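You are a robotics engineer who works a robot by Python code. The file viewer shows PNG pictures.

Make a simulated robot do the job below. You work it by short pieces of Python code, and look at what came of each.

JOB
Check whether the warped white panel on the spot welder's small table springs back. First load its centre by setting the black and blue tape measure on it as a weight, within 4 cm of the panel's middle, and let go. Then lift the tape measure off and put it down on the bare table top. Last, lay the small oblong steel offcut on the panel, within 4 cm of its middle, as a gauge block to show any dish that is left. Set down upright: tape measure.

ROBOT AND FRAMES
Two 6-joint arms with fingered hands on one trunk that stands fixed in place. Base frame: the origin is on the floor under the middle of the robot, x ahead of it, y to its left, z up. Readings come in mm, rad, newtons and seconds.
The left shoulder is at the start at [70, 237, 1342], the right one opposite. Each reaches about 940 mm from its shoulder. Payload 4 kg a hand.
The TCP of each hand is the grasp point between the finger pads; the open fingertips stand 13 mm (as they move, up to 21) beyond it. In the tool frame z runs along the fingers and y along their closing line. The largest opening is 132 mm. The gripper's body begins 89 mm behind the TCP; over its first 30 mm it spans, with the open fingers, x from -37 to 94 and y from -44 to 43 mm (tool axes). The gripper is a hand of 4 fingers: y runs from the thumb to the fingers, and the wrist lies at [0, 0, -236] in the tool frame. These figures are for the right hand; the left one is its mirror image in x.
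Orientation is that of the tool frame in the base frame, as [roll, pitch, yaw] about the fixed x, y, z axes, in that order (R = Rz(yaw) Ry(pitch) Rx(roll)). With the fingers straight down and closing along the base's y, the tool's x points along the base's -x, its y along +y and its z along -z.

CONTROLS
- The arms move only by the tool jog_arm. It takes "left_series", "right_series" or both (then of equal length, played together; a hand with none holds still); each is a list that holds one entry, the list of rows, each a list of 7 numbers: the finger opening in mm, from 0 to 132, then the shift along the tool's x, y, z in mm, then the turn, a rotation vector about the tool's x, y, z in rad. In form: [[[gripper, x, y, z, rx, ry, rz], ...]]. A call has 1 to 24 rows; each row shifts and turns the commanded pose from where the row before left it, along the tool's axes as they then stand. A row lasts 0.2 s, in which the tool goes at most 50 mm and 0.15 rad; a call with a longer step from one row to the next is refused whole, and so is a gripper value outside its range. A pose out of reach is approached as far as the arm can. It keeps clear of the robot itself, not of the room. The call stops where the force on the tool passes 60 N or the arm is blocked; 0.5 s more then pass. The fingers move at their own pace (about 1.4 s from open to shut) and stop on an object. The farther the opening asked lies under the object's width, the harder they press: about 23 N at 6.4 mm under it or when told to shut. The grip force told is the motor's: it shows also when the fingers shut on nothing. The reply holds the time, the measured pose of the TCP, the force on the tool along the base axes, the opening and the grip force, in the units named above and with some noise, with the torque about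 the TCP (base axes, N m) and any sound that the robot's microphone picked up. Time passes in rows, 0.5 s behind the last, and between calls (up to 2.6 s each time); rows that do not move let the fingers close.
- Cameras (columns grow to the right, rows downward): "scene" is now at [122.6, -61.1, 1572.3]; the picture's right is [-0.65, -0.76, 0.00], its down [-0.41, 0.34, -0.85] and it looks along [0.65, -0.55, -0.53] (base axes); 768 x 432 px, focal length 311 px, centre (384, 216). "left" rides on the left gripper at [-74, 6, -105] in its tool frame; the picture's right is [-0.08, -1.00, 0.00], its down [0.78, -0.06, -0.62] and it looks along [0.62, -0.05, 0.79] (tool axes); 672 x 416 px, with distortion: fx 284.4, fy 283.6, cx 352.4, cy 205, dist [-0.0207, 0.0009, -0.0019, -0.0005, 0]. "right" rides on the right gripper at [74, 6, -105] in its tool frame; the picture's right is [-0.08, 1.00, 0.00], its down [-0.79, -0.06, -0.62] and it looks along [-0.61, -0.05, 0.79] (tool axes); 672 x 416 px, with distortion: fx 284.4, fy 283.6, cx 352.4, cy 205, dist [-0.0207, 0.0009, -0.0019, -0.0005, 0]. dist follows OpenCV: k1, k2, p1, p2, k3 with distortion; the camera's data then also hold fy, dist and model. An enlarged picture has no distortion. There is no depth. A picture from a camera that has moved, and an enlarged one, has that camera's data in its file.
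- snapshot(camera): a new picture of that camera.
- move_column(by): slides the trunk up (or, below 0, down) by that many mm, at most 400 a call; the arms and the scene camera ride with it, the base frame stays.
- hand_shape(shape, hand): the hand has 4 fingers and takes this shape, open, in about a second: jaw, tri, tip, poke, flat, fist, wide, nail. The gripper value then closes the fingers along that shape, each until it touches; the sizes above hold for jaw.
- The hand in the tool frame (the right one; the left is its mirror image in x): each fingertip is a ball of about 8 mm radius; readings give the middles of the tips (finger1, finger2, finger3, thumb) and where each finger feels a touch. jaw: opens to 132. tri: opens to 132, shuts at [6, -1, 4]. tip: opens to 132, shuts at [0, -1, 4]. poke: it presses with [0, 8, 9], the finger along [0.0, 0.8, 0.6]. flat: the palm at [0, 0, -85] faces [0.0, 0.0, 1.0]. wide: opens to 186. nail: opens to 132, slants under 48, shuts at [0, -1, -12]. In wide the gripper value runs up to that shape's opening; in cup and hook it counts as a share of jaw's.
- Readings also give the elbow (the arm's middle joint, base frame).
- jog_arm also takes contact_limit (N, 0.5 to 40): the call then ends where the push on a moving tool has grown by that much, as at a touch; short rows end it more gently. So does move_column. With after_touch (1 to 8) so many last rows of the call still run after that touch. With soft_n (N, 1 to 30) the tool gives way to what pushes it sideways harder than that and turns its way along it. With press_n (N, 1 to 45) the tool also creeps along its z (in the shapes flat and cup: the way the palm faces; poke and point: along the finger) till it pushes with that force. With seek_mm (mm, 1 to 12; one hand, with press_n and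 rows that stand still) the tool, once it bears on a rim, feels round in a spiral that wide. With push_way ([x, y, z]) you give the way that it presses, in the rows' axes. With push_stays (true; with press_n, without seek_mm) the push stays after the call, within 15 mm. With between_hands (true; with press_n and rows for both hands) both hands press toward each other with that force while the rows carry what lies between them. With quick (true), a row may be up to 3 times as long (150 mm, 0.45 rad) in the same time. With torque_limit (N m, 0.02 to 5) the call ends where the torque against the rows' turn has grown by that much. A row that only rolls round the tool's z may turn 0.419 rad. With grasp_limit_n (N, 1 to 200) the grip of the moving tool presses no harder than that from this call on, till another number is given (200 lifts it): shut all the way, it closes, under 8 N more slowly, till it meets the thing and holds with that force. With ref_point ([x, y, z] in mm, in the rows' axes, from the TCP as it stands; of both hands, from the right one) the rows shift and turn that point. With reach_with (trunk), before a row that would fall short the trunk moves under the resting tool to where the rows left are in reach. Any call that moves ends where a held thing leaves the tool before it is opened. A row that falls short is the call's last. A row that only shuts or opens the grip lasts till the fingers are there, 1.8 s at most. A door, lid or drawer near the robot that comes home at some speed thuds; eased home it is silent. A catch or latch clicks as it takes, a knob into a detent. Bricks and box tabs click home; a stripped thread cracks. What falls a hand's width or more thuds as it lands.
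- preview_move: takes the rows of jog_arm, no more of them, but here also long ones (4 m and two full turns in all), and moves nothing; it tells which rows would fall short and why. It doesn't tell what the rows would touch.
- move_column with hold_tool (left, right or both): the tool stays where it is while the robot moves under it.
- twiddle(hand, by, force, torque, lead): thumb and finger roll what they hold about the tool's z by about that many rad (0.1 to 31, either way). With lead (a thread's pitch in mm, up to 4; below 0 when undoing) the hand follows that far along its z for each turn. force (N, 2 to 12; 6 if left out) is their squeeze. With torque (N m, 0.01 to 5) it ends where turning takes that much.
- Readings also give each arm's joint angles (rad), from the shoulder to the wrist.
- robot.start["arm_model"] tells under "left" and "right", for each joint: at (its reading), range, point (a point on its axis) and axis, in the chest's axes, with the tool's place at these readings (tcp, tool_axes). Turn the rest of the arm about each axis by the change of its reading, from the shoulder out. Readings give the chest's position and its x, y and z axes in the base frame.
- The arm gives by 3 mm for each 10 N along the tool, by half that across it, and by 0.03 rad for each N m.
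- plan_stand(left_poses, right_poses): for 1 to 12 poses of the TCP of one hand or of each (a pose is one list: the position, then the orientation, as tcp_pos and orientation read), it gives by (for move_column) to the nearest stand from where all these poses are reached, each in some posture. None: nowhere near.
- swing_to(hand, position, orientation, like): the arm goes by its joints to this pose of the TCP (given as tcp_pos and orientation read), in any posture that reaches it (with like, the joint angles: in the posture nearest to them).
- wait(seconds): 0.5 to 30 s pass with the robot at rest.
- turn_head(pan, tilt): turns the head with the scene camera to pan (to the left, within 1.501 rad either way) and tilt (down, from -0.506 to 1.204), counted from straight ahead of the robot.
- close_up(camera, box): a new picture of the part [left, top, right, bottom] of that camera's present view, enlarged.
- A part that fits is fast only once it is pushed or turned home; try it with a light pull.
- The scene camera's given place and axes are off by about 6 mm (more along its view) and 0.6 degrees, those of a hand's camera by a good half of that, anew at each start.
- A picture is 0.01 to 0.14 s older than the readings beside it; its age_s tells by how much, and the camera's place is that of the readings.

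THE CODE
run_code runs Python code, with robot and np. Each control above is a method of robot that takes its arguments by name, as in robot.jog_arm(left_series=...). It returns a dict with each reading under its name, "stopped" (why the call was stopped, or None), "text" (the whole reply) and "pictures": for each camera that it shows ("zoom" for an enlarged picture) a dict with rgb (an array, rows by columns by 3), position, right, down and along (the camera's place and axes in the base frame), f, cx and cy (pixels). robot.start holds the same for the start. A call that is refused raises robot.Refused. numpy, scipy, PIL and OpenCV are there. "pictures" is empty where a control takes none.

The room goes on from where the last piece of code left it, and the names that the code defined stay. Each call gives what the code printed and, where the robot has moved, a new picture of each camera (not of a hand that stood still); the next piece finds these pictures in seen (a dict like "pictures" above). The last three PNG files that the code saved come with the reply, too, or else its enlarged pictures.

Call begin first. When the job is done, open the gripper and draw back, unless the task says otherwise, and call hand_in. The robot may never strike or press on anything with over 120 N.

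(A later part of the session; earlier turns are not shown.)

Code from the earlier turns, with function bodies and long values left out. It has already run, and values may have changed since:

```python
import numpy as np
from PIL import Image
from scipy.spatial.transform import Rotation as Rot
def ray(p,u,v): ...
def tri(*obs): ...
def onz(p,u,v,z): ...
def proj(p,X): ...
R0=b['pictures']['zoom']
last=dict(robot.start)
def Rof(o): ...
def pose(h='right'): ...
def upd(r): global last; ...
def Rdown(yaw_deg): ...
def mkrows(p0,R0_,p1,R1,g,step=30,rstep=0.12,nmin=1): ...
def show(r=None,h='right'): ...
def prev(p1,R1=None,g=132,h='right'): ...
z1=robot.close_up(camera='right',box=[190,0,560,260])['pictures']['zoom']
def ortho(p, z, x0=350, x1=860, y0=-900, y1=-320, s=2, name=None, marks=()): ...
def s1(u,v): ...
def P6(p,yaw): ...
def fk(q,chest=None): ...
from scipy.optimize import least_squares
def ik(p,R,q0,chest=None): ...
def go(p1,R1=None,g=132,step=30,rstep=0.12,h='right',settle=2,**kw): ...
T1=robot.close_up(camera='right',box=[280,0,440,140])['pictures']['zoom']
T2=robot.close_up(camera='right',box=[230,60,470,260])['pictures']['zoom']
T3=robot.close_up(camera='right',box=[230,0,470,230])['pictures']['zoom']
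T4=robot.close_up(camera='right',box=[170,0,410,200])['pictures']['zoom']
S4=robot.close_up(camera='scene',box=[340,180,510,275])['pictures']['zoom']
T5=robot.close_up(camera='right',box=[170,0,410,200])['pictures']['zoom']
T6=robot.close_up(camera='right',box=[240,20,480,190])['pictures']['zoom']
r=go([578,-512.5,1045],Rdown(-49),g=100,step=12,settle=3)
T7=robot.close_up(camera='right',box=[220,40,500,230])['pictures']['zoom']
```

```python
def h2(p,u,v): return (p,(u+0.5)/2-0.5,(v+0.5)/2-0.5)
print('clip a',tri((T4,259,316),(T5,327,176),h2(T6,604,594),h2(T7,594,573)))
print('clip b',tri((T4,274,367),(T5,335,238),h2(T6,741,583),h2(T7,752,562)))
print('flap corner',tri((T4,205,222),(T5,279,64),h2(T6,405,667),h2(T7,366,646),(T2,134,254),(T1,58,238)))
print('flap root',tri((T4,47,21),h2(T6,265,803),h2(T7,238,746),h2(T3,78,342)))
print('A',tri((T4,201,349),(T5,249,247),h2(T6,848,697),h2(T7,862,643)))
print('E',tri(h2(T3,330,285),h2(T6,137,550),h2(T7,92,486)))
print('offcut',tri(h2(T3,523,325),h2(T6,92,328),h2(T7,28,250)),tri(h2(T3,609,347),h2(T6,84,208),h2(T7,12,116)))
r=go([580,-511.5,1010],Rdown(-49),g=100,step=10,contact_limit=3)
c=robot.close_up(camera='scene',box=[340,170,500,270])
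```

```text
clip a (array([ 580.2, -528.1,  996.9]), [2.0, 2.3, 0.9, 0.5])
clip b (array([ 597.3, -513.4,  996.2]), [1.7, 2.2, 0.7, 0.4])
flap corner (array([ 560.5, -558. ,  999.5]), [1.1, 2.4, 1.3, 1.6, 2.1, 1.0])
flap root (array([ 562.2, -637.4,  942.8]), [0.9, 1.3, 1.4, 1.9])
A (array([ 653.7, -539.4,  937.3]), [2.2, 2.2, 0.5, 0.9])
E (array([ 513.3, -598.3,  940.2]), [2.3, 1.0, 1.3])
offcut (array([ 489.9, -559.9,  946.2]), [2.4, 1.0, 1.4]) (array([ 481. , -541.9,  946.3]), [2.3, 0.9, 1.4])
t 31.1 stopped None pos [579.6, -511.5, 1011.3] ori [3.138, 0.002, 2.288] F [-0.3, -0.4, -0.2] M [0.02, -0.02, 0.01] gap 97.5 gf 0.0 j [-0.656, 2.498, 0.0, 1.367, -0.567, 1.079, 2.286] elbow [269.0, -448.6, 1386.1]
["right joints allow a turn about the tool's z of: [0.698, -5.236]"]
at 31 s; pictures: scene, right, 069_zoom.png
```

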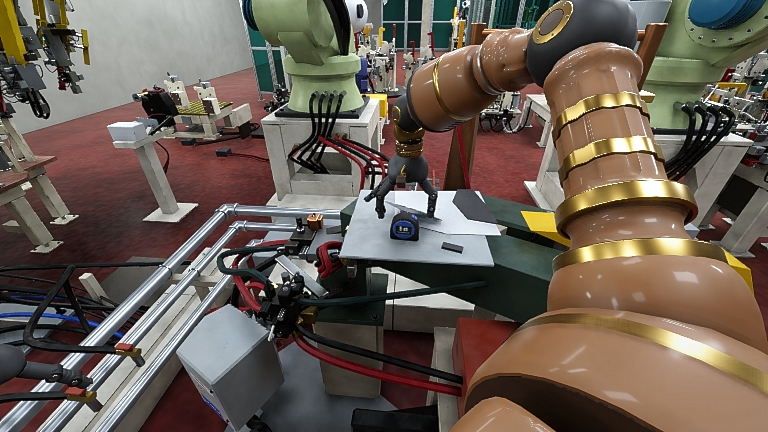

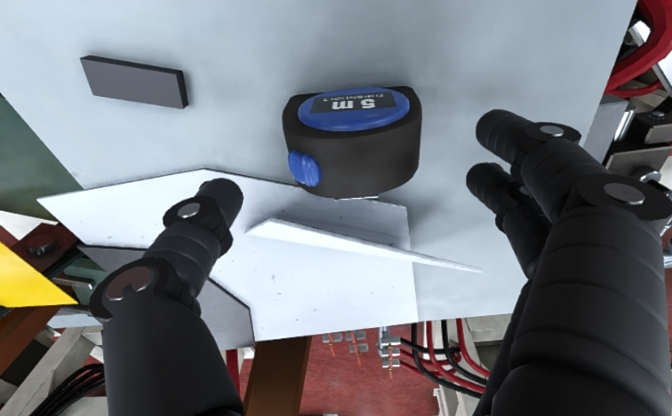

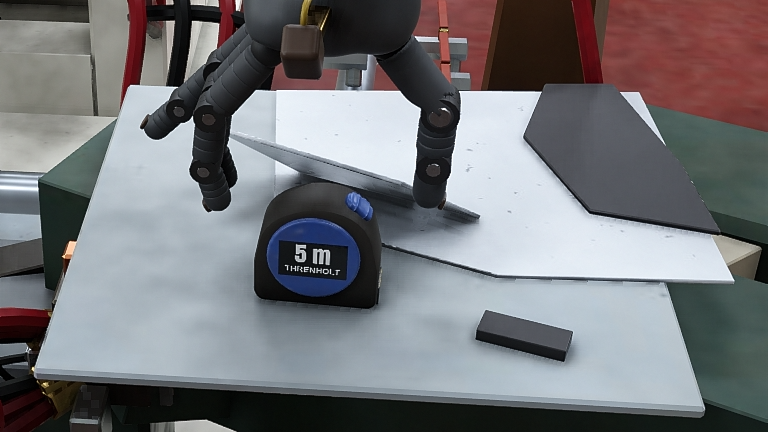

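```python
T8=seen['right']
obs={
'clipa':[(T4,259,316),(T5,327,176),h2(T6,604,594),h2(T7,594,573)],
'clipb':[(T4,274,367),(T5,335,238),h2(T6,741,583),h2(T7,752,562)],
'clipa0':[(T1,265,241),(T2,304,255)],'clipb0':[(T1,272,311),(T2,310,300)],
'fc':[(T4,205,222),(T5,279,64),h2(T6,405,667),h2(T7,366,646),(T2,134,254),(T1,58,238),s1(770,393),(z1,391,206),(R0,353,257)],
'fr':[(T4,47,21),h2(T6,265,803),h2(T7,238,746),h2(T3,78,342),s1(930,422),(z1,286,187),(R0,292,235),(S4,461,183)],
'ft':[s1(393,243),(z1,422,338),(R0,406,344),(T5,206,384),(S4,183,89),(T8,481,271)],
'A':[(T4,201,349),(T5,249,247),h2(T6,848,697),h2(T7,862,643),s1(517,414),(R0,390,289),(T8,407,207)],
'E':[h2(T3,330,285),h2(T6,137,550),h2(T7,92,486),s1(962,565),(z1,329,123),(R0,314,190),(S4,480,244),(T8,205,169)],
'B':[s1(522,103),(z1,288,374),(R0,328,362),(S4,249,51)],
'C':[s1(1265,109),(z1,48,247),(R0,119,274),(S4,629,53)],
'D':[s1(1437,580),(R0,169,99),(S4,727,250),(T8,37,199)],
'o1':[h2(T3,523,325),h2(T6,92,328),h2(T7,28,250),(T1,199,13),(T2,250,62),s1(938,655),(z1,378,86),(S4,467,281),(R0,344,167),(T8,183,108)],
'o2':[h2(T3,609,347),h2(T6,84,208),h2(T7,12,116),(T1,260,30),(T2,301,73),s1(917,702),(z1,402,71),(S4,458,301),(T8,176,73)],
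'o3':[h2(T3,657,97),s1(1093,753),(S4,551,323),(T8,80,59)],
'o4':[h2(T3,562,72),s1(1109,706),(S4,559,302),(z1,347,14),(R0,309,122),(T8,93,98)],
'd1':[s1(1152,410),(z1,206,142),(R0,224,204),(S4,577,177)],
'd2':[s1(1413,463),(z1,127,47),(R0,149,141),(S4,713,199)],
'd3':[s1(1025,221),(z1,181,248),(S4,507,99)],
}
def isscene(p): return p['rgb'].shape[1]==768
def corr(p,c):
    q=dict(p);M=np.array([p['right'],p['down'],p['along']]).T
    q['position']=np.array(p['position'])+M@c[:3]
    M2=M@Rot.from_rotvec(c[3:]).as_matrix()
    q['right'],q['down'],q['along']=M2.T
    return q
names=list(obs)
X0=np.array([tri(*obs[n])[0] for n in names])
def res(x,detail=False):
    ch,cs=x[:6],x[6:12];X=x[12:].reshape(-1,3);out=[]
    for n,Xi in zip(names,X):
        for p,u,v in obs[n]:
            q=corr(p,cs if isscene(p) else ch);o,d=ray(q,u,v)
            e=(Xi-o)-d*((Xi-o)@d)
            out+=list(e/0.8)
            if detail and np.linalg.norm(e)>1.5:print(n,u,v,np.linalg.norm(e).round(1))
    out+=list(ch[:3]/2.5)+list(ch[3:]/0.005)+list(cs[:3]/np.array([4,4,8]))+list(cs[3:]/0.008)
    return np.array(out)
sol=least_squares(res,np.r_[np.zeros(12),X0.ravel()],loss='soft_l1',x_scale=np.r_[[1,1,1,.003,.003,.003]*2,np.ones(X0.size)])
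CH,CS=sol.x[:6],sol.x[6:12];print(CH.round(4),CS.round(4));res(sol.x,True)
PT=dict(zip(names,sol.x[12:].reshape(-1,3)))
for n in names:print(n,PT[n].round(1))
def C(p): return corr(p,CS if isscene(p) else CH)
```

```text
[ 9.1000e-03  2.3876e+00  4.1748e+00  3.7000e-03 -9.0000e-04  3.8000e-03] [ 1.17300e+00 -8.43100e-01 -1.28032e+01 -3.50000e-03 -8.10000e-03
 -1.20000e-03]
clipa 327 176 1.6
fc 279 64 1.5
B 328 362 3.1
clipa [ 579.4 -526.5 1003.4]
clipb [ 595.5 -512.7 1002.9]
clipa0 [ 520.3 -507.6 1003. ]
clipb0 [ 535.5 -492.6 1003.1]
fc [ 561.  -556.  1002.9]
fr [ 562.4 -634.   946.3]
ft [ 691.1 -521.6  997.2]
A [ 650.1 -538.   944.8]
E [ 515.2 -596.4  943.6]
B [ 778.5 -653.   942.9]
C [ 600.7 -857.2  943.6]
D [ 420.5 -699.5  943.8]
o1 [ 492.3 -559.3  948.7]
o2 [ 483.5 -541.7  948.8]
o3 [ 439.7 -564.1  949.3]
o4 [ 448.2 -581.4  949.4]
d1 [ 521.3 -693.   946.1]
d2 [ 453.6 -734.9  946.6]
d3 [ 610.2 -735.   947.1]
at 31 s; pictures: none, as the robot has not moved
```

```python
T9=robot.close_up(camera='right',box=[220,50,500,240])['pictures']['zoom']
p,R=pose()
mk=[p+R@np.array(v) for v in [(23,35,0),(0,35,0),(0,-35,0),(0,0,0)]]
ortho(C(T9),975,x0=510,x1=630,y0=-570,y1=-440,s=7,name='o1.png',marks=mk);
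ortho(C(T5),975,x0=510,x1=630,y0=-570,y1=-440,s=7,name='o2.png',marks=mk);
print(np.round(mk,1))
```

```text
[[ 590.9 -471.2 1011.4]
 [ 606.  -488.5 1011.4]
 [ 553.2 -534.5 1011.2]
 [ 579.6 -511.5 1011.3]]
at 31 s; pictures: o1.png, o2.png
```

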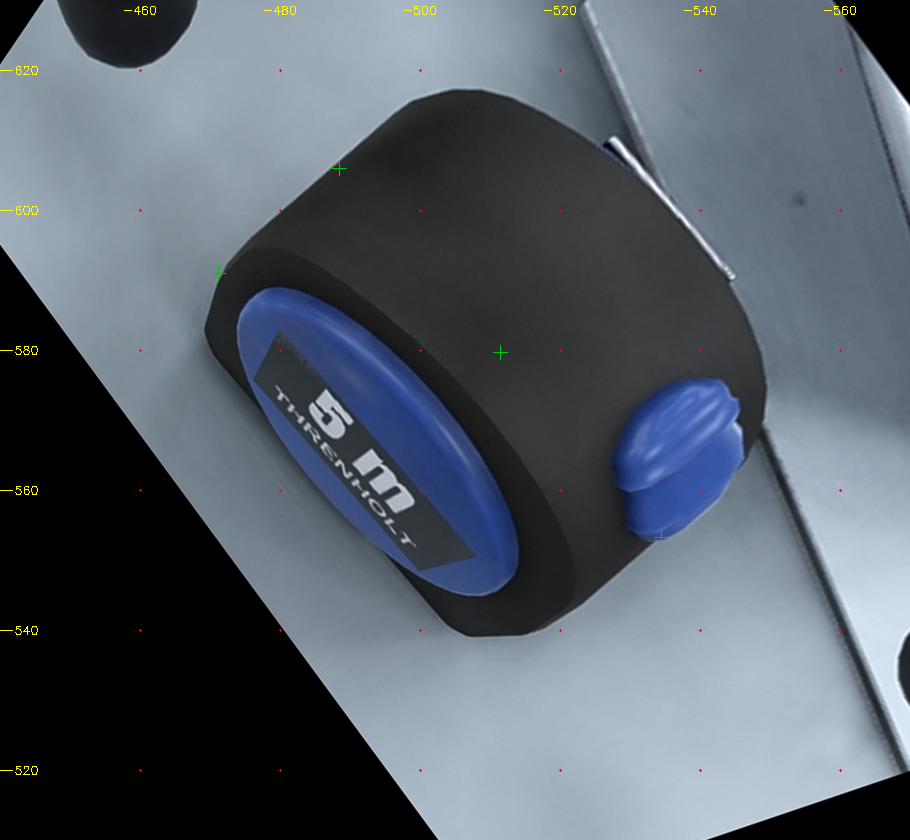

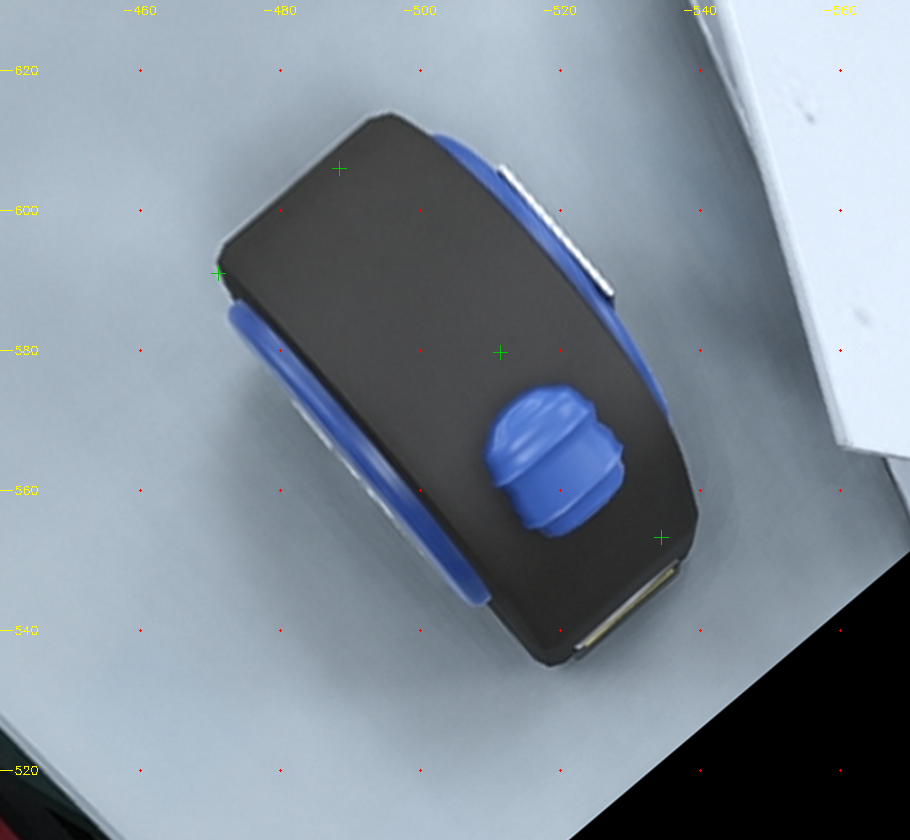

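```python
r=go([581.8,-514,977],Rdown(-49),g=100,step=8,contact_limit=3)
c=robot.close_up(camera='scene',box=[340,170,500,270])
```

```text
t 33.0 stopped None pos [581.4, -515.4, 977.7] ori [-3.135, 0.006, 2.288] F [0.1, -0.6, 0.3] M [0.0, 0.02, 0.0] gap 97.5 gf 0.0 j [-0.721, 2.496, 0.0, 1.365, -0.569, 1.021, 2.283] elbow [283.1, -452.7, 1372.4]
["right joints allow a turn about the tool's z of: [0.698, -5.236]"]
at 33 s; pictures: scene, right, 073_zoom.png
```

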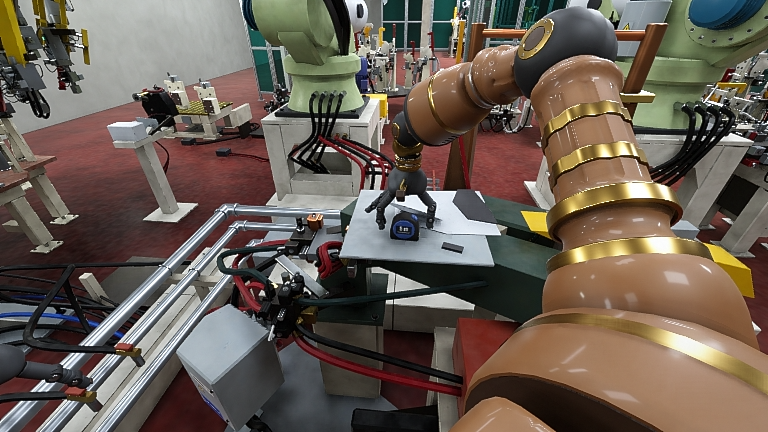

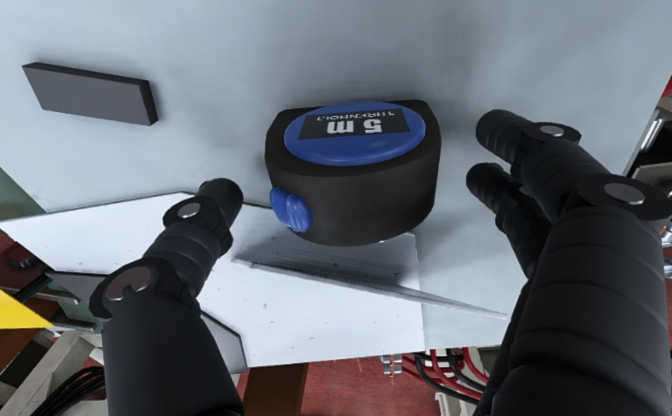

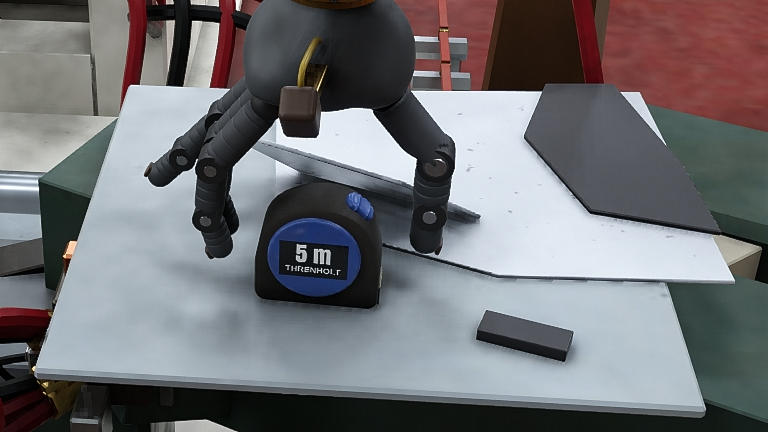

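```python
def grip(g,n=1,**kw):
    r=upd(robot.jog_arm(right_series=[[[float(g),0,0,0,0,0,0]]*n],**kw));show(r)
    print([l for l in r['text'].split('\n') if not l.startswith(('left_','time_s','trunk','chest','head','right_tcp','right_ori','right_ft','right_mom','right_joint','right_elbow','right_finger_gap','right_gripper_force'))]);return r
r=upd(robot.wait(seconds=1));show(r);F0=np.array(r['right_ft_force'])
r=grip(80,1,grasp_limit_n=15)
r=grip(0,3,grasp_limit_n=15)
c=robot.close_up(camera='scene',box=[340,170,500,270])
```

```text
t 34.0 stopped None pos [581.3, -515.5, 977.6] ori [-3.135, 0.006, 2.288] F [-0.6, 0.7, 0.7] M [-0.01, 0.0, 0.01] gap 97.5 gf 0.1 j [-0.721, 2.496, 0.0, 1.365, -0.569, 1.021, 2.283] elbow [283.1, -452.7, 1372.4]
t 35.4 stopped None pos [581.3, -515.5, 977.6] ori [-3.135, 0.006, 2.288] F [0.1, 0.3, 0.7] M [0.01, 0.03, -0.01] gap 79.2 gf 0.0 j [-0.721, 2.496, 0.0, 1.365, -0.569, 1.021, 2.283] elbow [283.1, -452.7, 1372.4]
['right_mean force: [-0.08, -0.1, -0.03]', 'right_shape: tri', 'right_fingertips: [[22.9, 46.6, 5.0], [-0.7, 46.1, 4.9], [-23.1, 102.1, -10.0], [-0.4, -50.2, 3.4]]', "right joints allow a turn about the tool's z of: [0.698, -5.236]"]
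t 37.1 stopped None pos [581.3, -515.5, 977.5] ori [-3.135, 0.006, 2.288] F [-0.6, 0.6, -0.5] M [0.02, 0.03, -0.06] gap 63.4 gf 14.7 j [-0.721, 2.496, 0.0, 1.365, -0.569, 1.021, 2.285] elbow [283.1, -452.7, 1372.4]
['right_mean force: [0.03, -0.06, -0.2]', 'right_shape: tri', 'right_fingertips: [[23.4, 39.7, 5.3], [-0.3, 40.1, 4.8], [-22.1, 91.1, -2.0], [0.0, -40.8, 3.9]]', 'right_touch: [[23.3, 34.3, 6.2], [0.8, 35.1, 5.4], -, [-0.2, -35.3, 5.2]]', "right joints allow a turn about the tool's z of: [0.698, -5.236]"]
at 37 s; pictures: scene, right, 078_zoom.png
```

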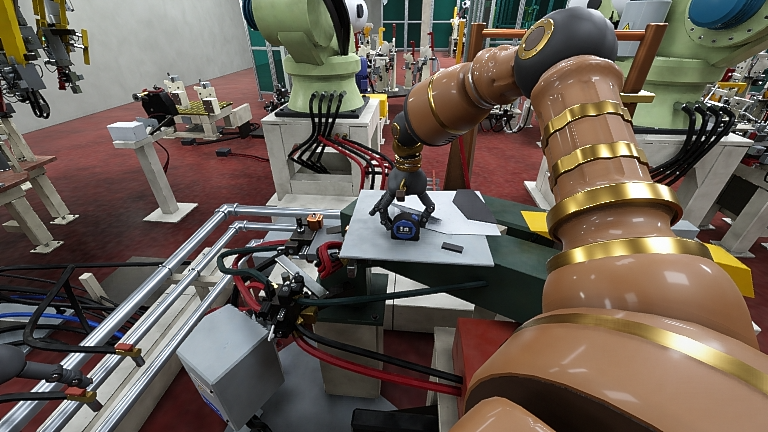

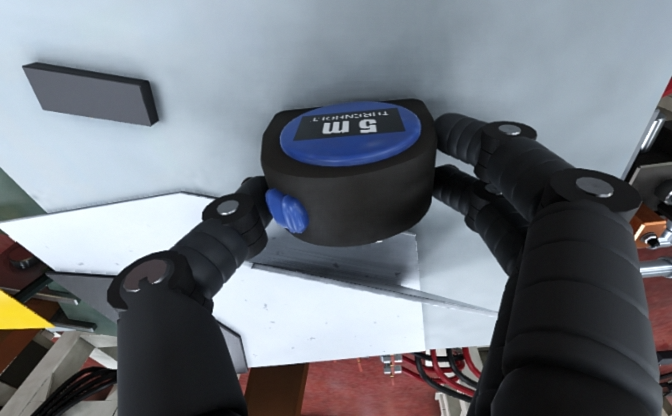

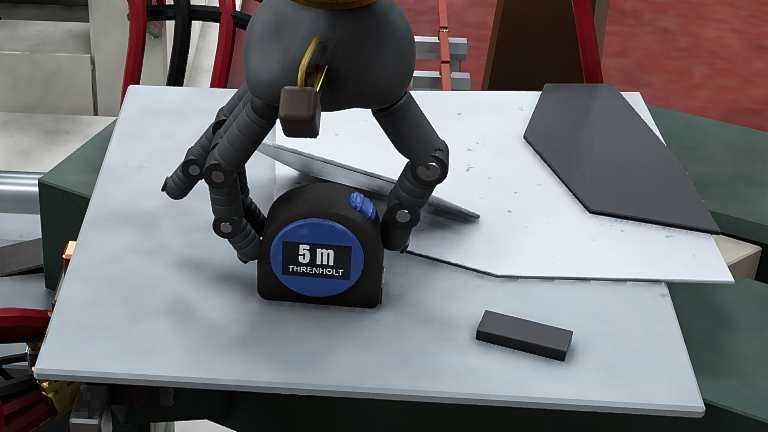

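```python
G0=pose()
r=go([580,-514,990],Rdown(-49),g=0,step=4,settle=3)
print(r.get('right_touch'),r.get('right_mean force'))
r=go([570,-503,1070],Rdown(-49),g=0,step=10,settle=4)
print(r.get('right_touch'),r.get('right_mean force'))
c=robot.close_up(camera='scene',box=[320,130,520,270])
```

```text
t 38.7 stopped None pos [581.7, -513.3, 988.9] ori [-3.141, -0.004, 2.286] F [-0.5, 0.0, -3.0] M [-0.01, -0.03, 0.04] gap 63.4 gf 14.7 j [-0.702, 2.498, 0.0, 1.356, -0.553, 1.049, 2.274] elbow [278.3, -452.7, 1375.4]
["right joints allow a turn about the tool's z of: [0.698, -5.236]"]
[[23.3, 33.9, 5.1], [-0.1, 35.4, 5.5], None, [-0.2, -35.1, 5.1]] [-0.13, -0.15, -2.88]
t 41.4 stopped None pos [570.6, -502.5, 1069.3] ori [3.136, 0.003, 2.288] F [-0.9, -0.5, -1.7] M [-0.02, -0.02, 0.03] gap 63.0 gf 15.4 j [-0.541, 2.517, 0.0, 1.379, -0.571, 1.183, 2.306] elbow [244.7, -450.2, 1409.7]
["right joints allow a turn about the tool's z of: [0.698, -5.236]"]
[[23.1, 34.1, 5.9], [-0.1, 35.2, 6.0], None, [-0.1, -34.5, 5.1]] [0.08, -0.12, -2.63]
at 41 s; pictures: scene, right, 082_zoom.png
```

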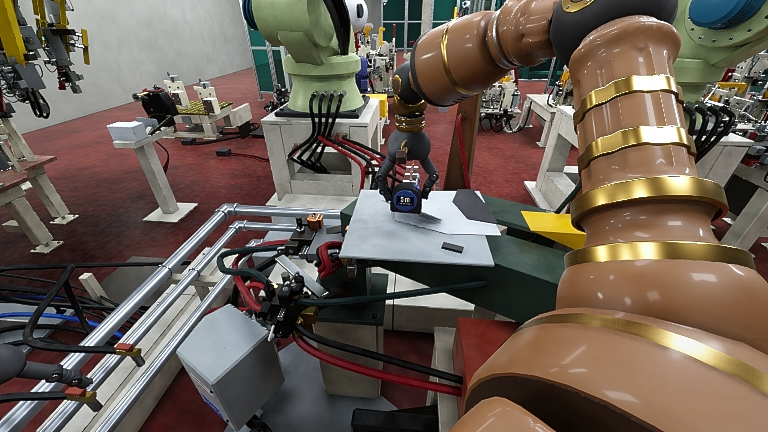

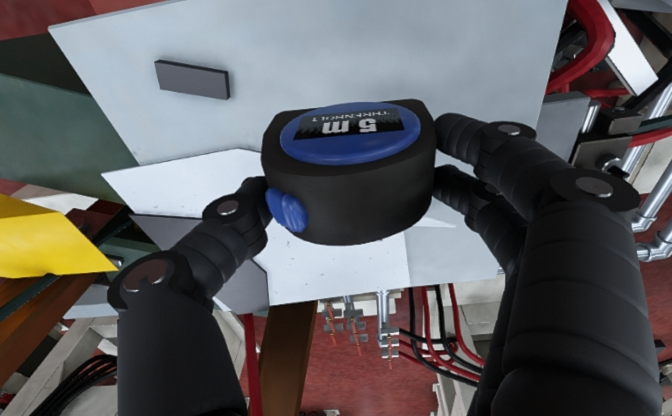

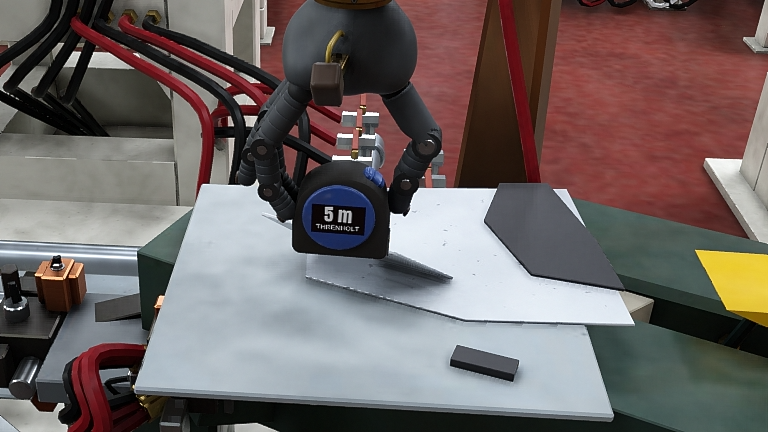

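```python
P=np.array([PT[k][:2] for k in 'ABCDE'])
x,y=P.T;x1,y1=np.roll(x,-1),np.roll(y,-1);cr=x*y1-x1*y
print('centroid',((x+x1)*cr).sum()/3/cr.sum(),((y+y1)*cr).sum()/3/cr.sum(),'rect',(P[1]+P[3])/2)
for p in ([560,-650,1065],[580,-665,1040],[604,-682,1010],[604,-682,980],[604,-682,1050]):
    print(p,[ik(np.array(p),Rdown(-62),last['right_joint angles'],[0,-1,1176+dz])[:2] for dz in (0,-30)])
def prevpath(wps,g=0):
    p0,R0_=pose();rows=[]
    for p1,R1 in wps:
        rows+=mkrows(p0,R0_,p1,R1,g,30,0.2);p0,R0_=np.array(p1,float),R1
    print(len(rows),robot.preview_move(right_series=[rows])['text'])
prevpath([([560,-650,1065],Rdown(-62)),([604,-682,1015],Rdown(-62)),([604,-682,975],Rdown(-62))])
```

```text
centroid 601.4101576948765 -686.1753783855968 rect [ 599.52433106 -676.21382601]
[560, -650, 1065] [(array([-0.72,  2.36,  0.  ,  0.94, -0.57,  1.36,  2.21]), 0.0), (array([-0.7 ,  2.38,  0.  ,  0.89, -0.56,  1.42,  2.2 ]), 0.0)]
[580, -665, 1040] [(array([-0.89,  2.39,  0.  ,  0.76, -0.45,  1.37,  2.13]), 0.0), (array([-0.87,  2.41,  0.  ,  0.71, -0.45,  1.44,  2.11]), 0.0)]
[604, -682, 1010] [(array([-1.15,  2.43,  0.  ,  0.45, -0.27,  1.44,  2.02]), 1.5), (array([-1.15,  2.44,  0.  ,  0.37, -0.27,  1.53,  2.01]), 1.7)]
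[604, -682, 980] [(array([-1.15,  2.42,  0.  ,  0.54, -0.28,  1.35,  2.03]), 3.0), (array([-1.15,  2.43,  0.  ,  0.45, -0.27,  1.44,  2.02]), 1.5)]
[604, -682, 1050] [(array([-1.15,  2.45,  0.  ,  0.34, -0.26,  1.55,  2.  ]), 2.1), (array([-1.15,  2.46,  0.  ,  0.26, -0.26,  1.63,  1.99]), 4.4)]
10 every row is in reach
right fingertips at the last pose, as now bent (base frame): [[627.0, -644.0, 971.0], [638.0, -664.0, 971.0], [682.0, -667.0, 972.0], [566.0, -702.0, 972.0]]
at 41 s; pictures: scene
```

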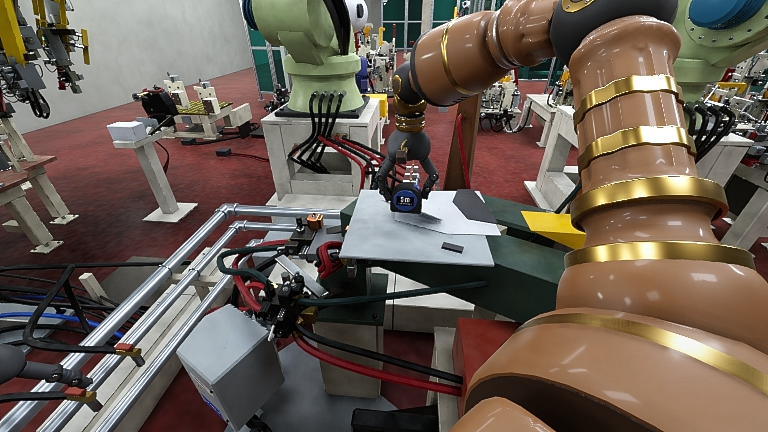

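```python
print(ik(np.array([597,-680,978]),Rdown(-62),last['right_joint angles']))
r=go([555,-655,1068],Rdown(-62),g=0,step=14,settle=1)
r=go([597,-680,1012],Rdown(-62),g=0,step=8,settle=4)
print(r.get('right_touch'),r.get('right_mean force'))
c=robot.close_up(camera='scene',box=[340,150,520,260])
```

```text
(array([-1.14,  2.41,  0.  ,  0.56, -0.29,  1.35,  2.04]), 0.0, array([ 325., -476., 1260.]))
t 44.2 stopped None pos [553.8, -655.8, 1070.2] ori [-3.138, -0.007, 2.059] F [0.3, -0.6, -2.9] M [-0.04, -0.03, -0.01] gap 63.0 gf 15.2 j [-0.698, 2.347, 0.0, 0.932, -0.59, 1.377, 2.204] elbow [258.1, -490.2, 1347.7]
["right joints allow a turn about the tool's z of: [0.698, -5.061]"]
t 47.1 stopped None pos [597.5, -679.5, 1010.9] ori [3.141, 0.004, 2.06] F [-0.7, -0.3, -2.4] M [0.0, -0.01, 0.04] gap 63.0 gf 15.1 j [-1.087, 2.417, 0.0, 0.545, -0.319, 1.405, 2.042] elbow [323.2, -476.0, 1273.7]
["right joints allow a turn about the tool's z of: [0.873, -5.061]"]
[[22.7, 34.2, 5.9], [-0.5, 34.7, 6.0], None, [0.5, -33.8, 4.8]] [-0.13, 0.03, -2.75]
at 47 s; pictures: scene, right, 088_zoom.png
```

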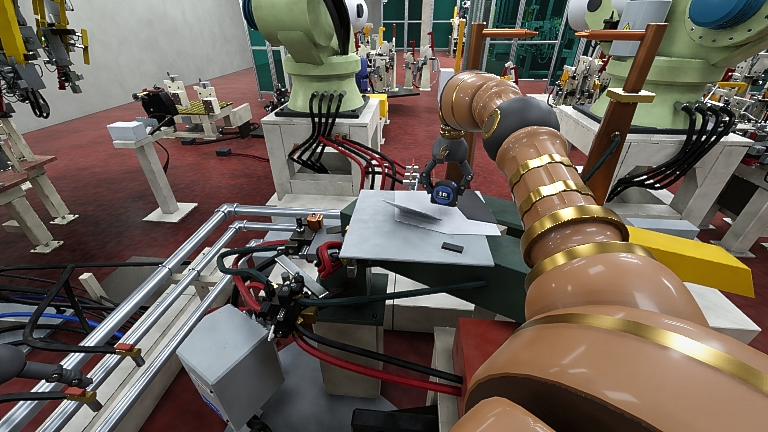

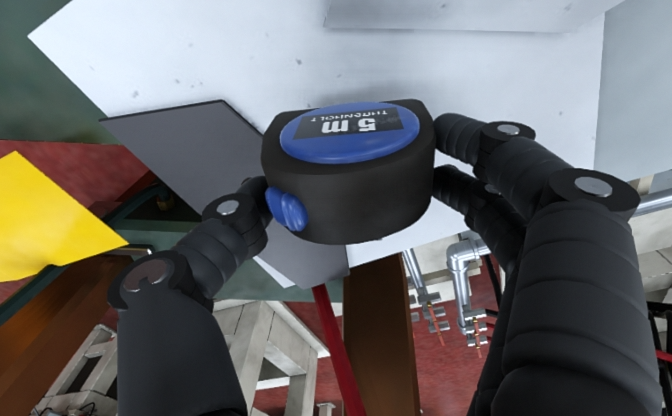

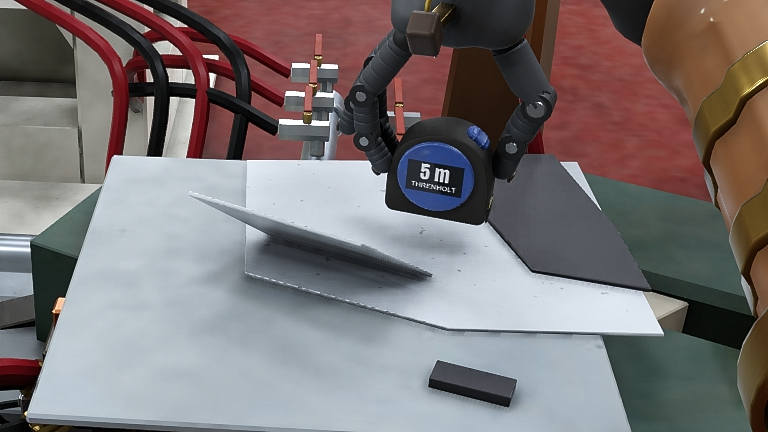

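```python
r=go([596.5,-679,988],Rdown(-62),g=0,step=5,settle=2,contact_limit=3)
if not r['stopped']:
    r=go([596.5,-679,974],Rdown(-62),g=0,step=1.2,settle=0,contact_limit=3)
r=upd(robot.wait(seconds=0.8));show(r);print(r.get('right_touch'),r.get('right_mean force'))
c=robot.close_up(camera='scene',box=[380,160,520,250])
```

```text
t 48.7 stopped None pos [595.4, -678.9, 988.2] ori [3.141, 0.004, 2.06] F [-0.5, 0.0, -2.9] M [-0.05, 0.0, -0.02] gap 63.0 gf 15.2 j [-1.098, 2.407, 0.0, 0.592, -0.319, 1.349, 2.047] elbow [321.6, -478.1, 1269.8]
["right joints allow a turn about the tool's z of: [0.873, -5.061]"]
t 50.9 stopped stopped in row 9 (right hand): the force on the tool changed by as much as was asked; the commanded pose now lies on the row's line, as far along as the tool got pos [598.2, -679.6, 981.7] ori [-3.14, 0.004, 2.06] F [-0.7, -0.1, -0.1] M [-0.03, 0.08, -0.04] gap 62.8 gf 14.5 j [-1.124, 2.41, 0.0, 0.571, -0.302, 1.349, 2.04] elbow [322.3, -475.3, 1264.3]
["right joints allow a turn about the tool's z of: [0.873, -5.061]", "stopped in row 9 (right hand): the force on the tool changed by as much as was asked; the commanded pose now lies on the row's line, as far along as the tool got"]
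t 51.7 stopped None pos [598.0, -679.2, 981.7] ori [-3.14, 0.004, 2.06] F [1.3, -1.2, -1.7] M [-0.03, 0.07, 0.03] gap 62.8 gf 15.0 j [-1.119, 2.41, 0.0, 0.579, -0.305, 1.346, 2.044] elbow [324.6, -475.8, 1266.2]
[[23.1, 34.5, 6.5], [0.4, 34.4, 6.1], None, [-0.1, -33.7, 4.6]] [0.09, -0.34, -0.87]
at 52 s; pictures: scene, right, 093_zoom.png
```

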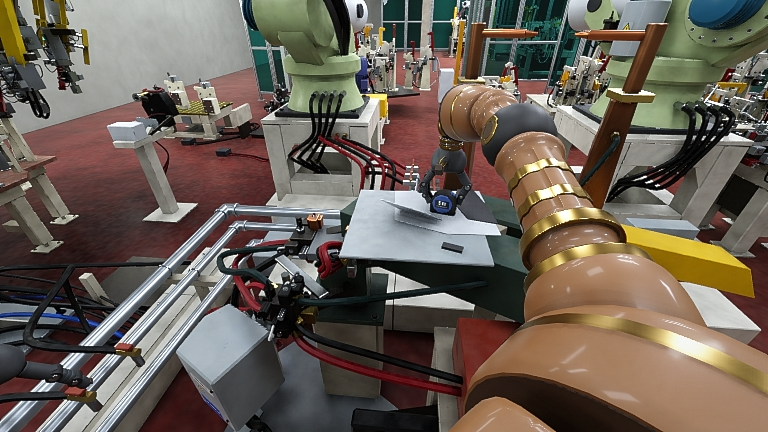

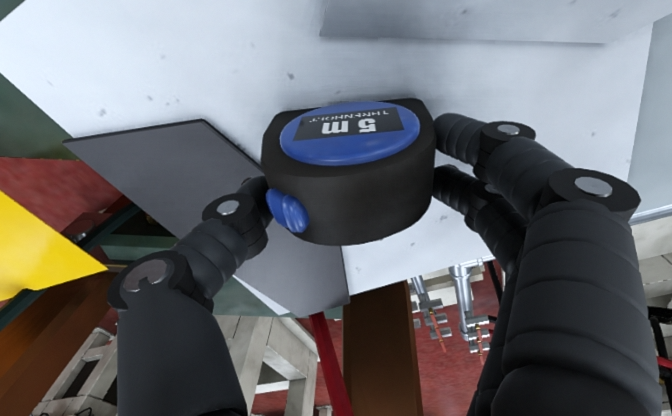

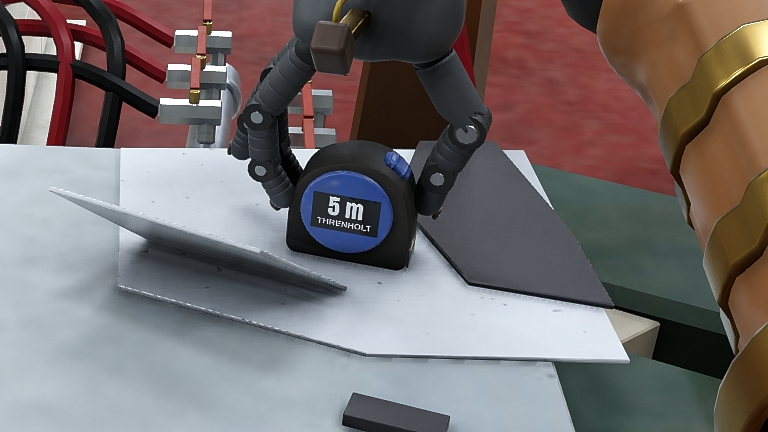

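```python
r=upd(robot.jog_arm(right_series=[[[0,0,0,0.5,0,0,0],[0,0,0,0,0,0,0],[0,0,0,0,0,0,0],[0,0,0,0,0,0,0]]]));show(r);print(r.get('right_mean force'))
G1=pose()
r=grip(76,1);r=grip(100,3)
c=robot.close_up(camera='scene',box=[380,160,520,250])
r=go([594,-676,1040],Rdown(-62),g=100,step=8,settle=1)
r=go([565,-650,1075],Rdown(-62),g=100,step=10,settle=3)
r=upd(robot.wait(seconds=4))
W1=robot.close_up(camera='scene',box=[340,160,520,270])['pictures']['zoom']
```

```text
t 52.6 stopped None pos [598.0, -679.3, 981.7] ori [-3.14, 0.004, 2.06] F [0.1, -0.2, -1.5] M [0.0, 0.03, 0.0] gap 62.8 gf 15.1 j [-1.119, 2.41, 0.0, 0.579, -0.305, 1.346, 2.044] elbow [324.6, -475.8, 1266.2]
[0.62, -0.29, -0.41]
t 53.9 stopped None pos [597.6, -680.4, 980.4] ori [3.141, 0.004, 2.06] F [-0.1, -0.9, -0.5] M [0.01, -0.01, -0.04] gap 76.4 gf 0.1 j [-1.117, 2.409, 0.0, 0.583, -0.305, 1.344, 2.044] elbow [323.8, -476.5, 1266.2]
['right_mean force: [0.62, -0.16, 0.22]', 'right_shape: tri', 'right_fingertips: [[22.8, 45.9, 4.6], [-0.6, 46.4, 5.1], [-23.0, 100.1, -9.8], [0.5, -47.6, 3.9]]', "right joints allow a turn about the tool's z of: [0.873, -5.061]"]
t 55.3 stopped None pos [597.6, -680.4, 980.5] ori [3.141, 0.004, 2.06] F [0.0, -0.1, -1.1] M [0.0, 0.0, 0.01] gap 97.8 gf 0.1 j [-1.117, 2.409, 0.0, 0.583, -0.305, 1.344, 2.044] elbow [323.8, -476.5, 1266.2]
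['right_mean force: [-0.38, 0.24, 0.01]', 'right_shape: tri', 'right_fingertips: [[23.4, 58.0, 5.0], [0.0, 57.2, 5.0], [-22.8, 102.4, -11.9], [-0.2, -58.7, 3.9]]', "right joints allow a turn about the tool's z of: [0.873, -5.061]"]
t 57.3 stopped None pos [593.3, -673.9, 1039.9] ori [-3.14, -0.006, 2.06] F [-0.9, -0.8, -1.2] M [0.0, 0.01, 0.04] gap 97.8 gf 0.2 j [-1.026, 2.421, 0.0, 0.557, -0.351, 1.454, 2.054] elbow [316.9, -474.8, 1289.6]
["right joints allow a turn about the tool's z of: [0.873, -5.061]"]
t 59.2 stopped None pos [564.7, -650.6, 1074.5] ori [3.141, 0.004, 2.057] F [-0.4, 0.4, -0.1] M [-0.05, 0.02, 0.0] gap 97.8 gf 0.1 j [-0.726, 2.374, 0.0, 0.902, -0.559, 1.379, 2.201] elbow [263.7, -488.1, 1354.0]
["right joints allow a turn about the tool's z of: [0.698, -5.061]"]
at 63 s; pictures: scene, right, 098_zoom.png, 102_zoom.png
```

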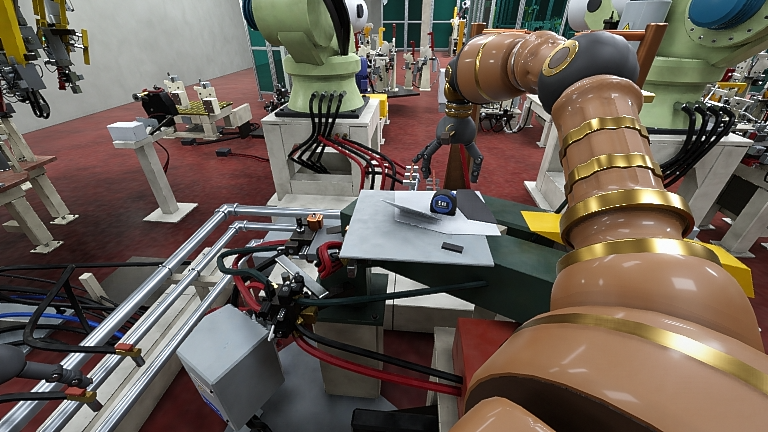

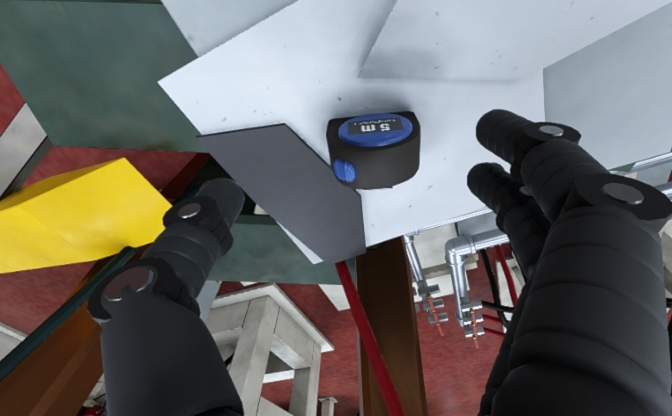

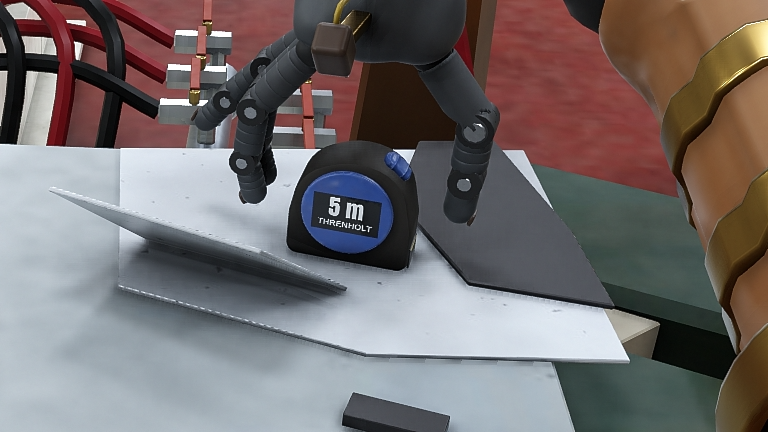

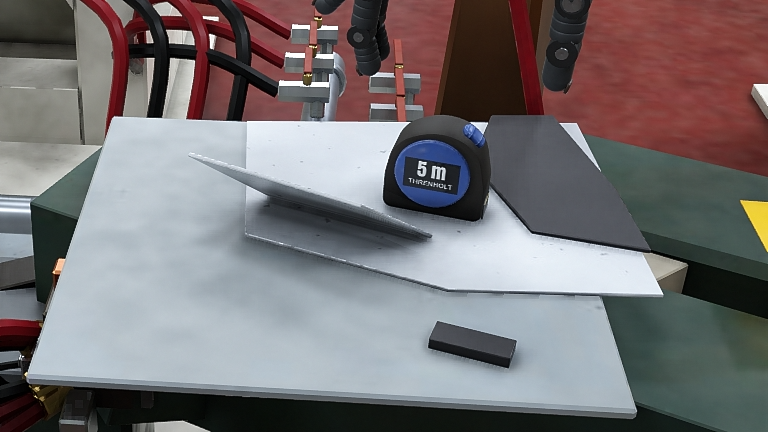

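```python
W2=robot.close_up(camera='right',box=[140,0,560,290])['pictures']['zoom']
a_,b_=onz(C(W1),386,205,944),onz(C(W1),481,221,944)
u=(a_-b_)[:2];u/=np.linalg.norm(u);cen=(a_+b_)[:2]/2+16.5*np.array([u[1],-u[0]])
print(a_,b_,'centre',cen,'to rect middle',np.linalg.norm(cen-[599.5,-676.2]),'to centroid',np.linalg.norm(cen-[601.4,-686.2]))
print('panel corners now',[onz(C(W1),u_,v_,944) for u_,v_ in [(246,234),(247,122),(577,124),(663,294),(449,290)]])
ortho(C(W2),944,x0=400,x1=800,y0=-880,y1=-500,s=2.4,name='o1.png',marks=[(599.5,-676.2)]+[PT[k] for k in 'ABCDE'])
r=go([594,-676,1040],Rdown(-62),g=100,step=10,settle=1)
r=go([597.5,-680,1022],Rdown(-62),g=100,step=6,settle=3)
c=robot.close_up(camera='scene',box=[380,160,520,250])
```

```text
[ 613.3 -642.9  944. ] [ 554.7 -678.8  944. ] centre [ 592.61945874 -674.91964574] to rect middle 6.9986538090459325 to centroid 14.294904590214289
panel corners now [array([ 650. , -538.9,  944. ]), array([ 775.7, -651.1,  944. ]), array([ 599.5, -854.8,  944. ]), array([ 420.9, -699.9,  944. ]), array([ 513.7, -596.4,  944. ])]
t 65.0 stopped None pos [594.7, -675.5, 1040.5] ori [-3.139, -0.009, 2.058] F [0.2, 0.6, 1.1] M [-0.01, 0.0, -0.06] gap 97.8 gf 0.0 j [-1.051, 2.424, 0.0, 0.52, -0.333, 1.471, 2.042] elbow [322.5, -471.5, 1284.0]
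["right joints allow a turn about the tool's z of: [0.873, -5.061]"]
t 66.5 stopped None pos [596.2, -681.9, 1021.8] ori [3.137, 0.008, 2.06] F [0.3, -0.2, 0.2] M [0.03, 0.01, 0.04] gap 97.8 gf 0.0 j [-1.075, 2.417, 0.0, 0.534, -0.325, 1.421, 2.04] elbow [320.8, -471.6, 1276.6]
["right joints allow a turn about the tool's z of: [0.873, -4.887]"]
at 67 s; pictures: scene, right, o1.png
```

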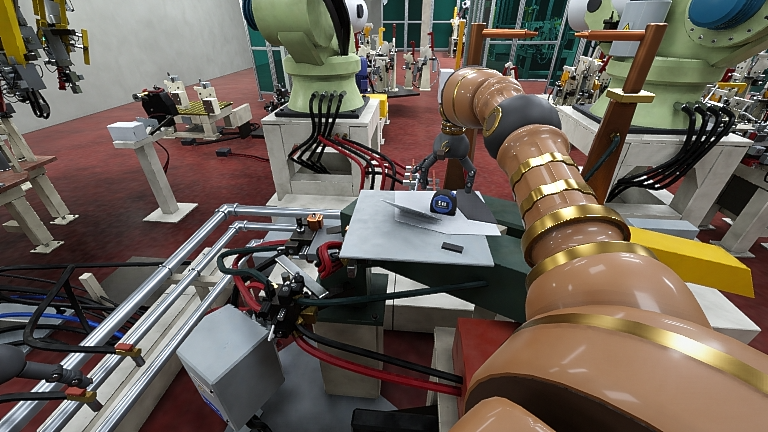

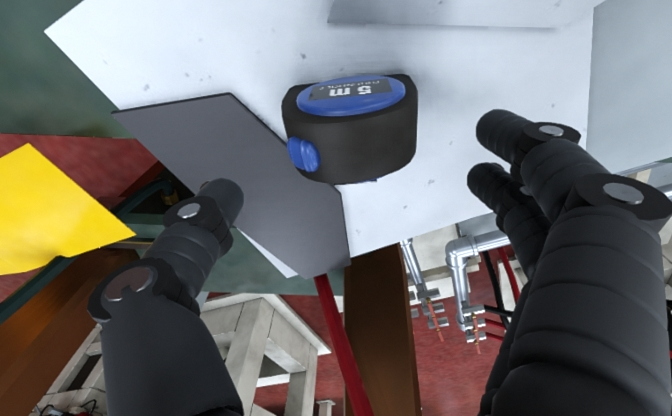

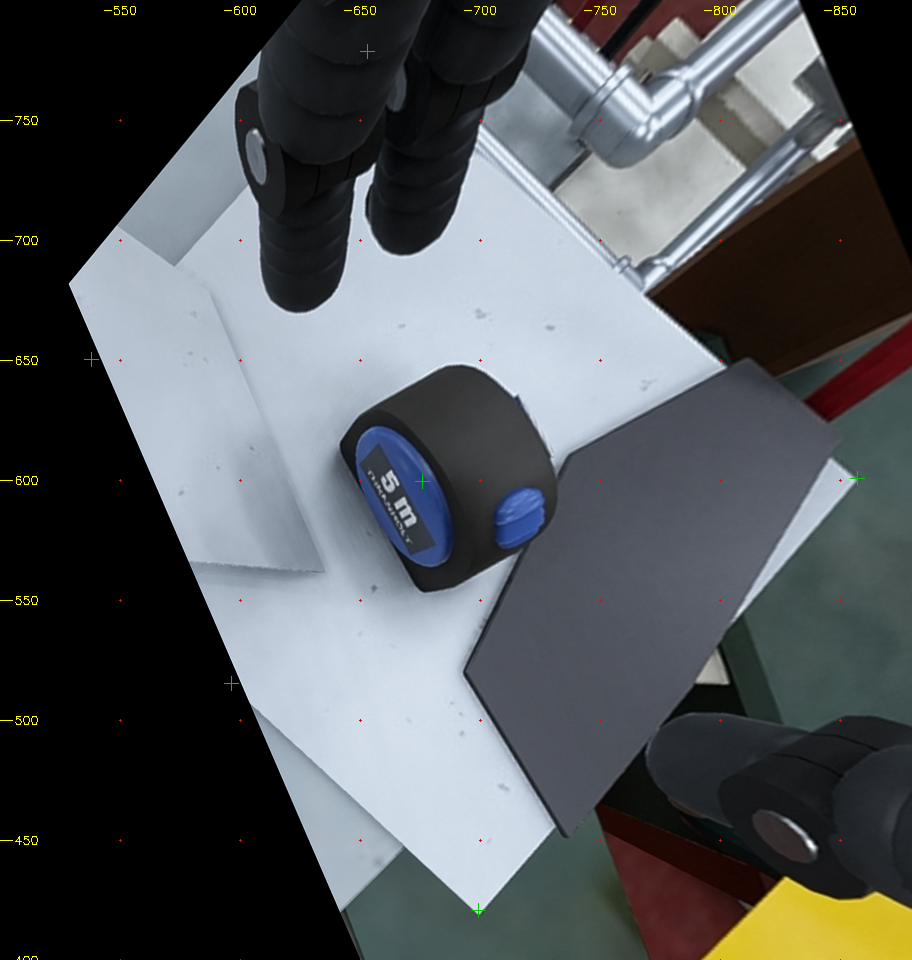

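```python
r=go([597.6,-680,1000],Rdown(-62),g=100,step=6,contact_limit=3)
if not r['stopped']: r=go([597.6,-680,981],Rdown(-62),g=100,step=5,contact_limit=3)
c=robot.close_up(camera='scene',box=[380,160,520,250])
```

```text
t 67.9 stopped None pos [599.0, -679.8, 1000.9] ori [3.141, 0.0, 2.059] F [-0.1, -0.4, -0.2] M [0.02, 0.02, -0.03] gap 97.8 gf 0.1 j [-1.112, 2.419, 0.0, 0.539, -0.304, 1.393, 2.039] elbow [325.6, -469.7, 1267.7]
["right joints allow a turn about the tool's z of: [0.873, -4.887]"]
t 69.3 stopped None pos [598.5, -680.0, 980.9] ori [3.141, 0.0, 2.059] F [-0.2, -1.0, -0.5] M [0.02, 0.0, -0.03] gap 97.8 gf 0.1 j [-1.129, 2.41, 0.0, 0.567, -0.297, 1.351, 2.039] elbow [327.3, -475.7, 1263.2]
["right joints allow a turn about the tool's z of: [0.873, -4.887]"]
at 69 s; pictures: scene, right, 111_zoom.png
```

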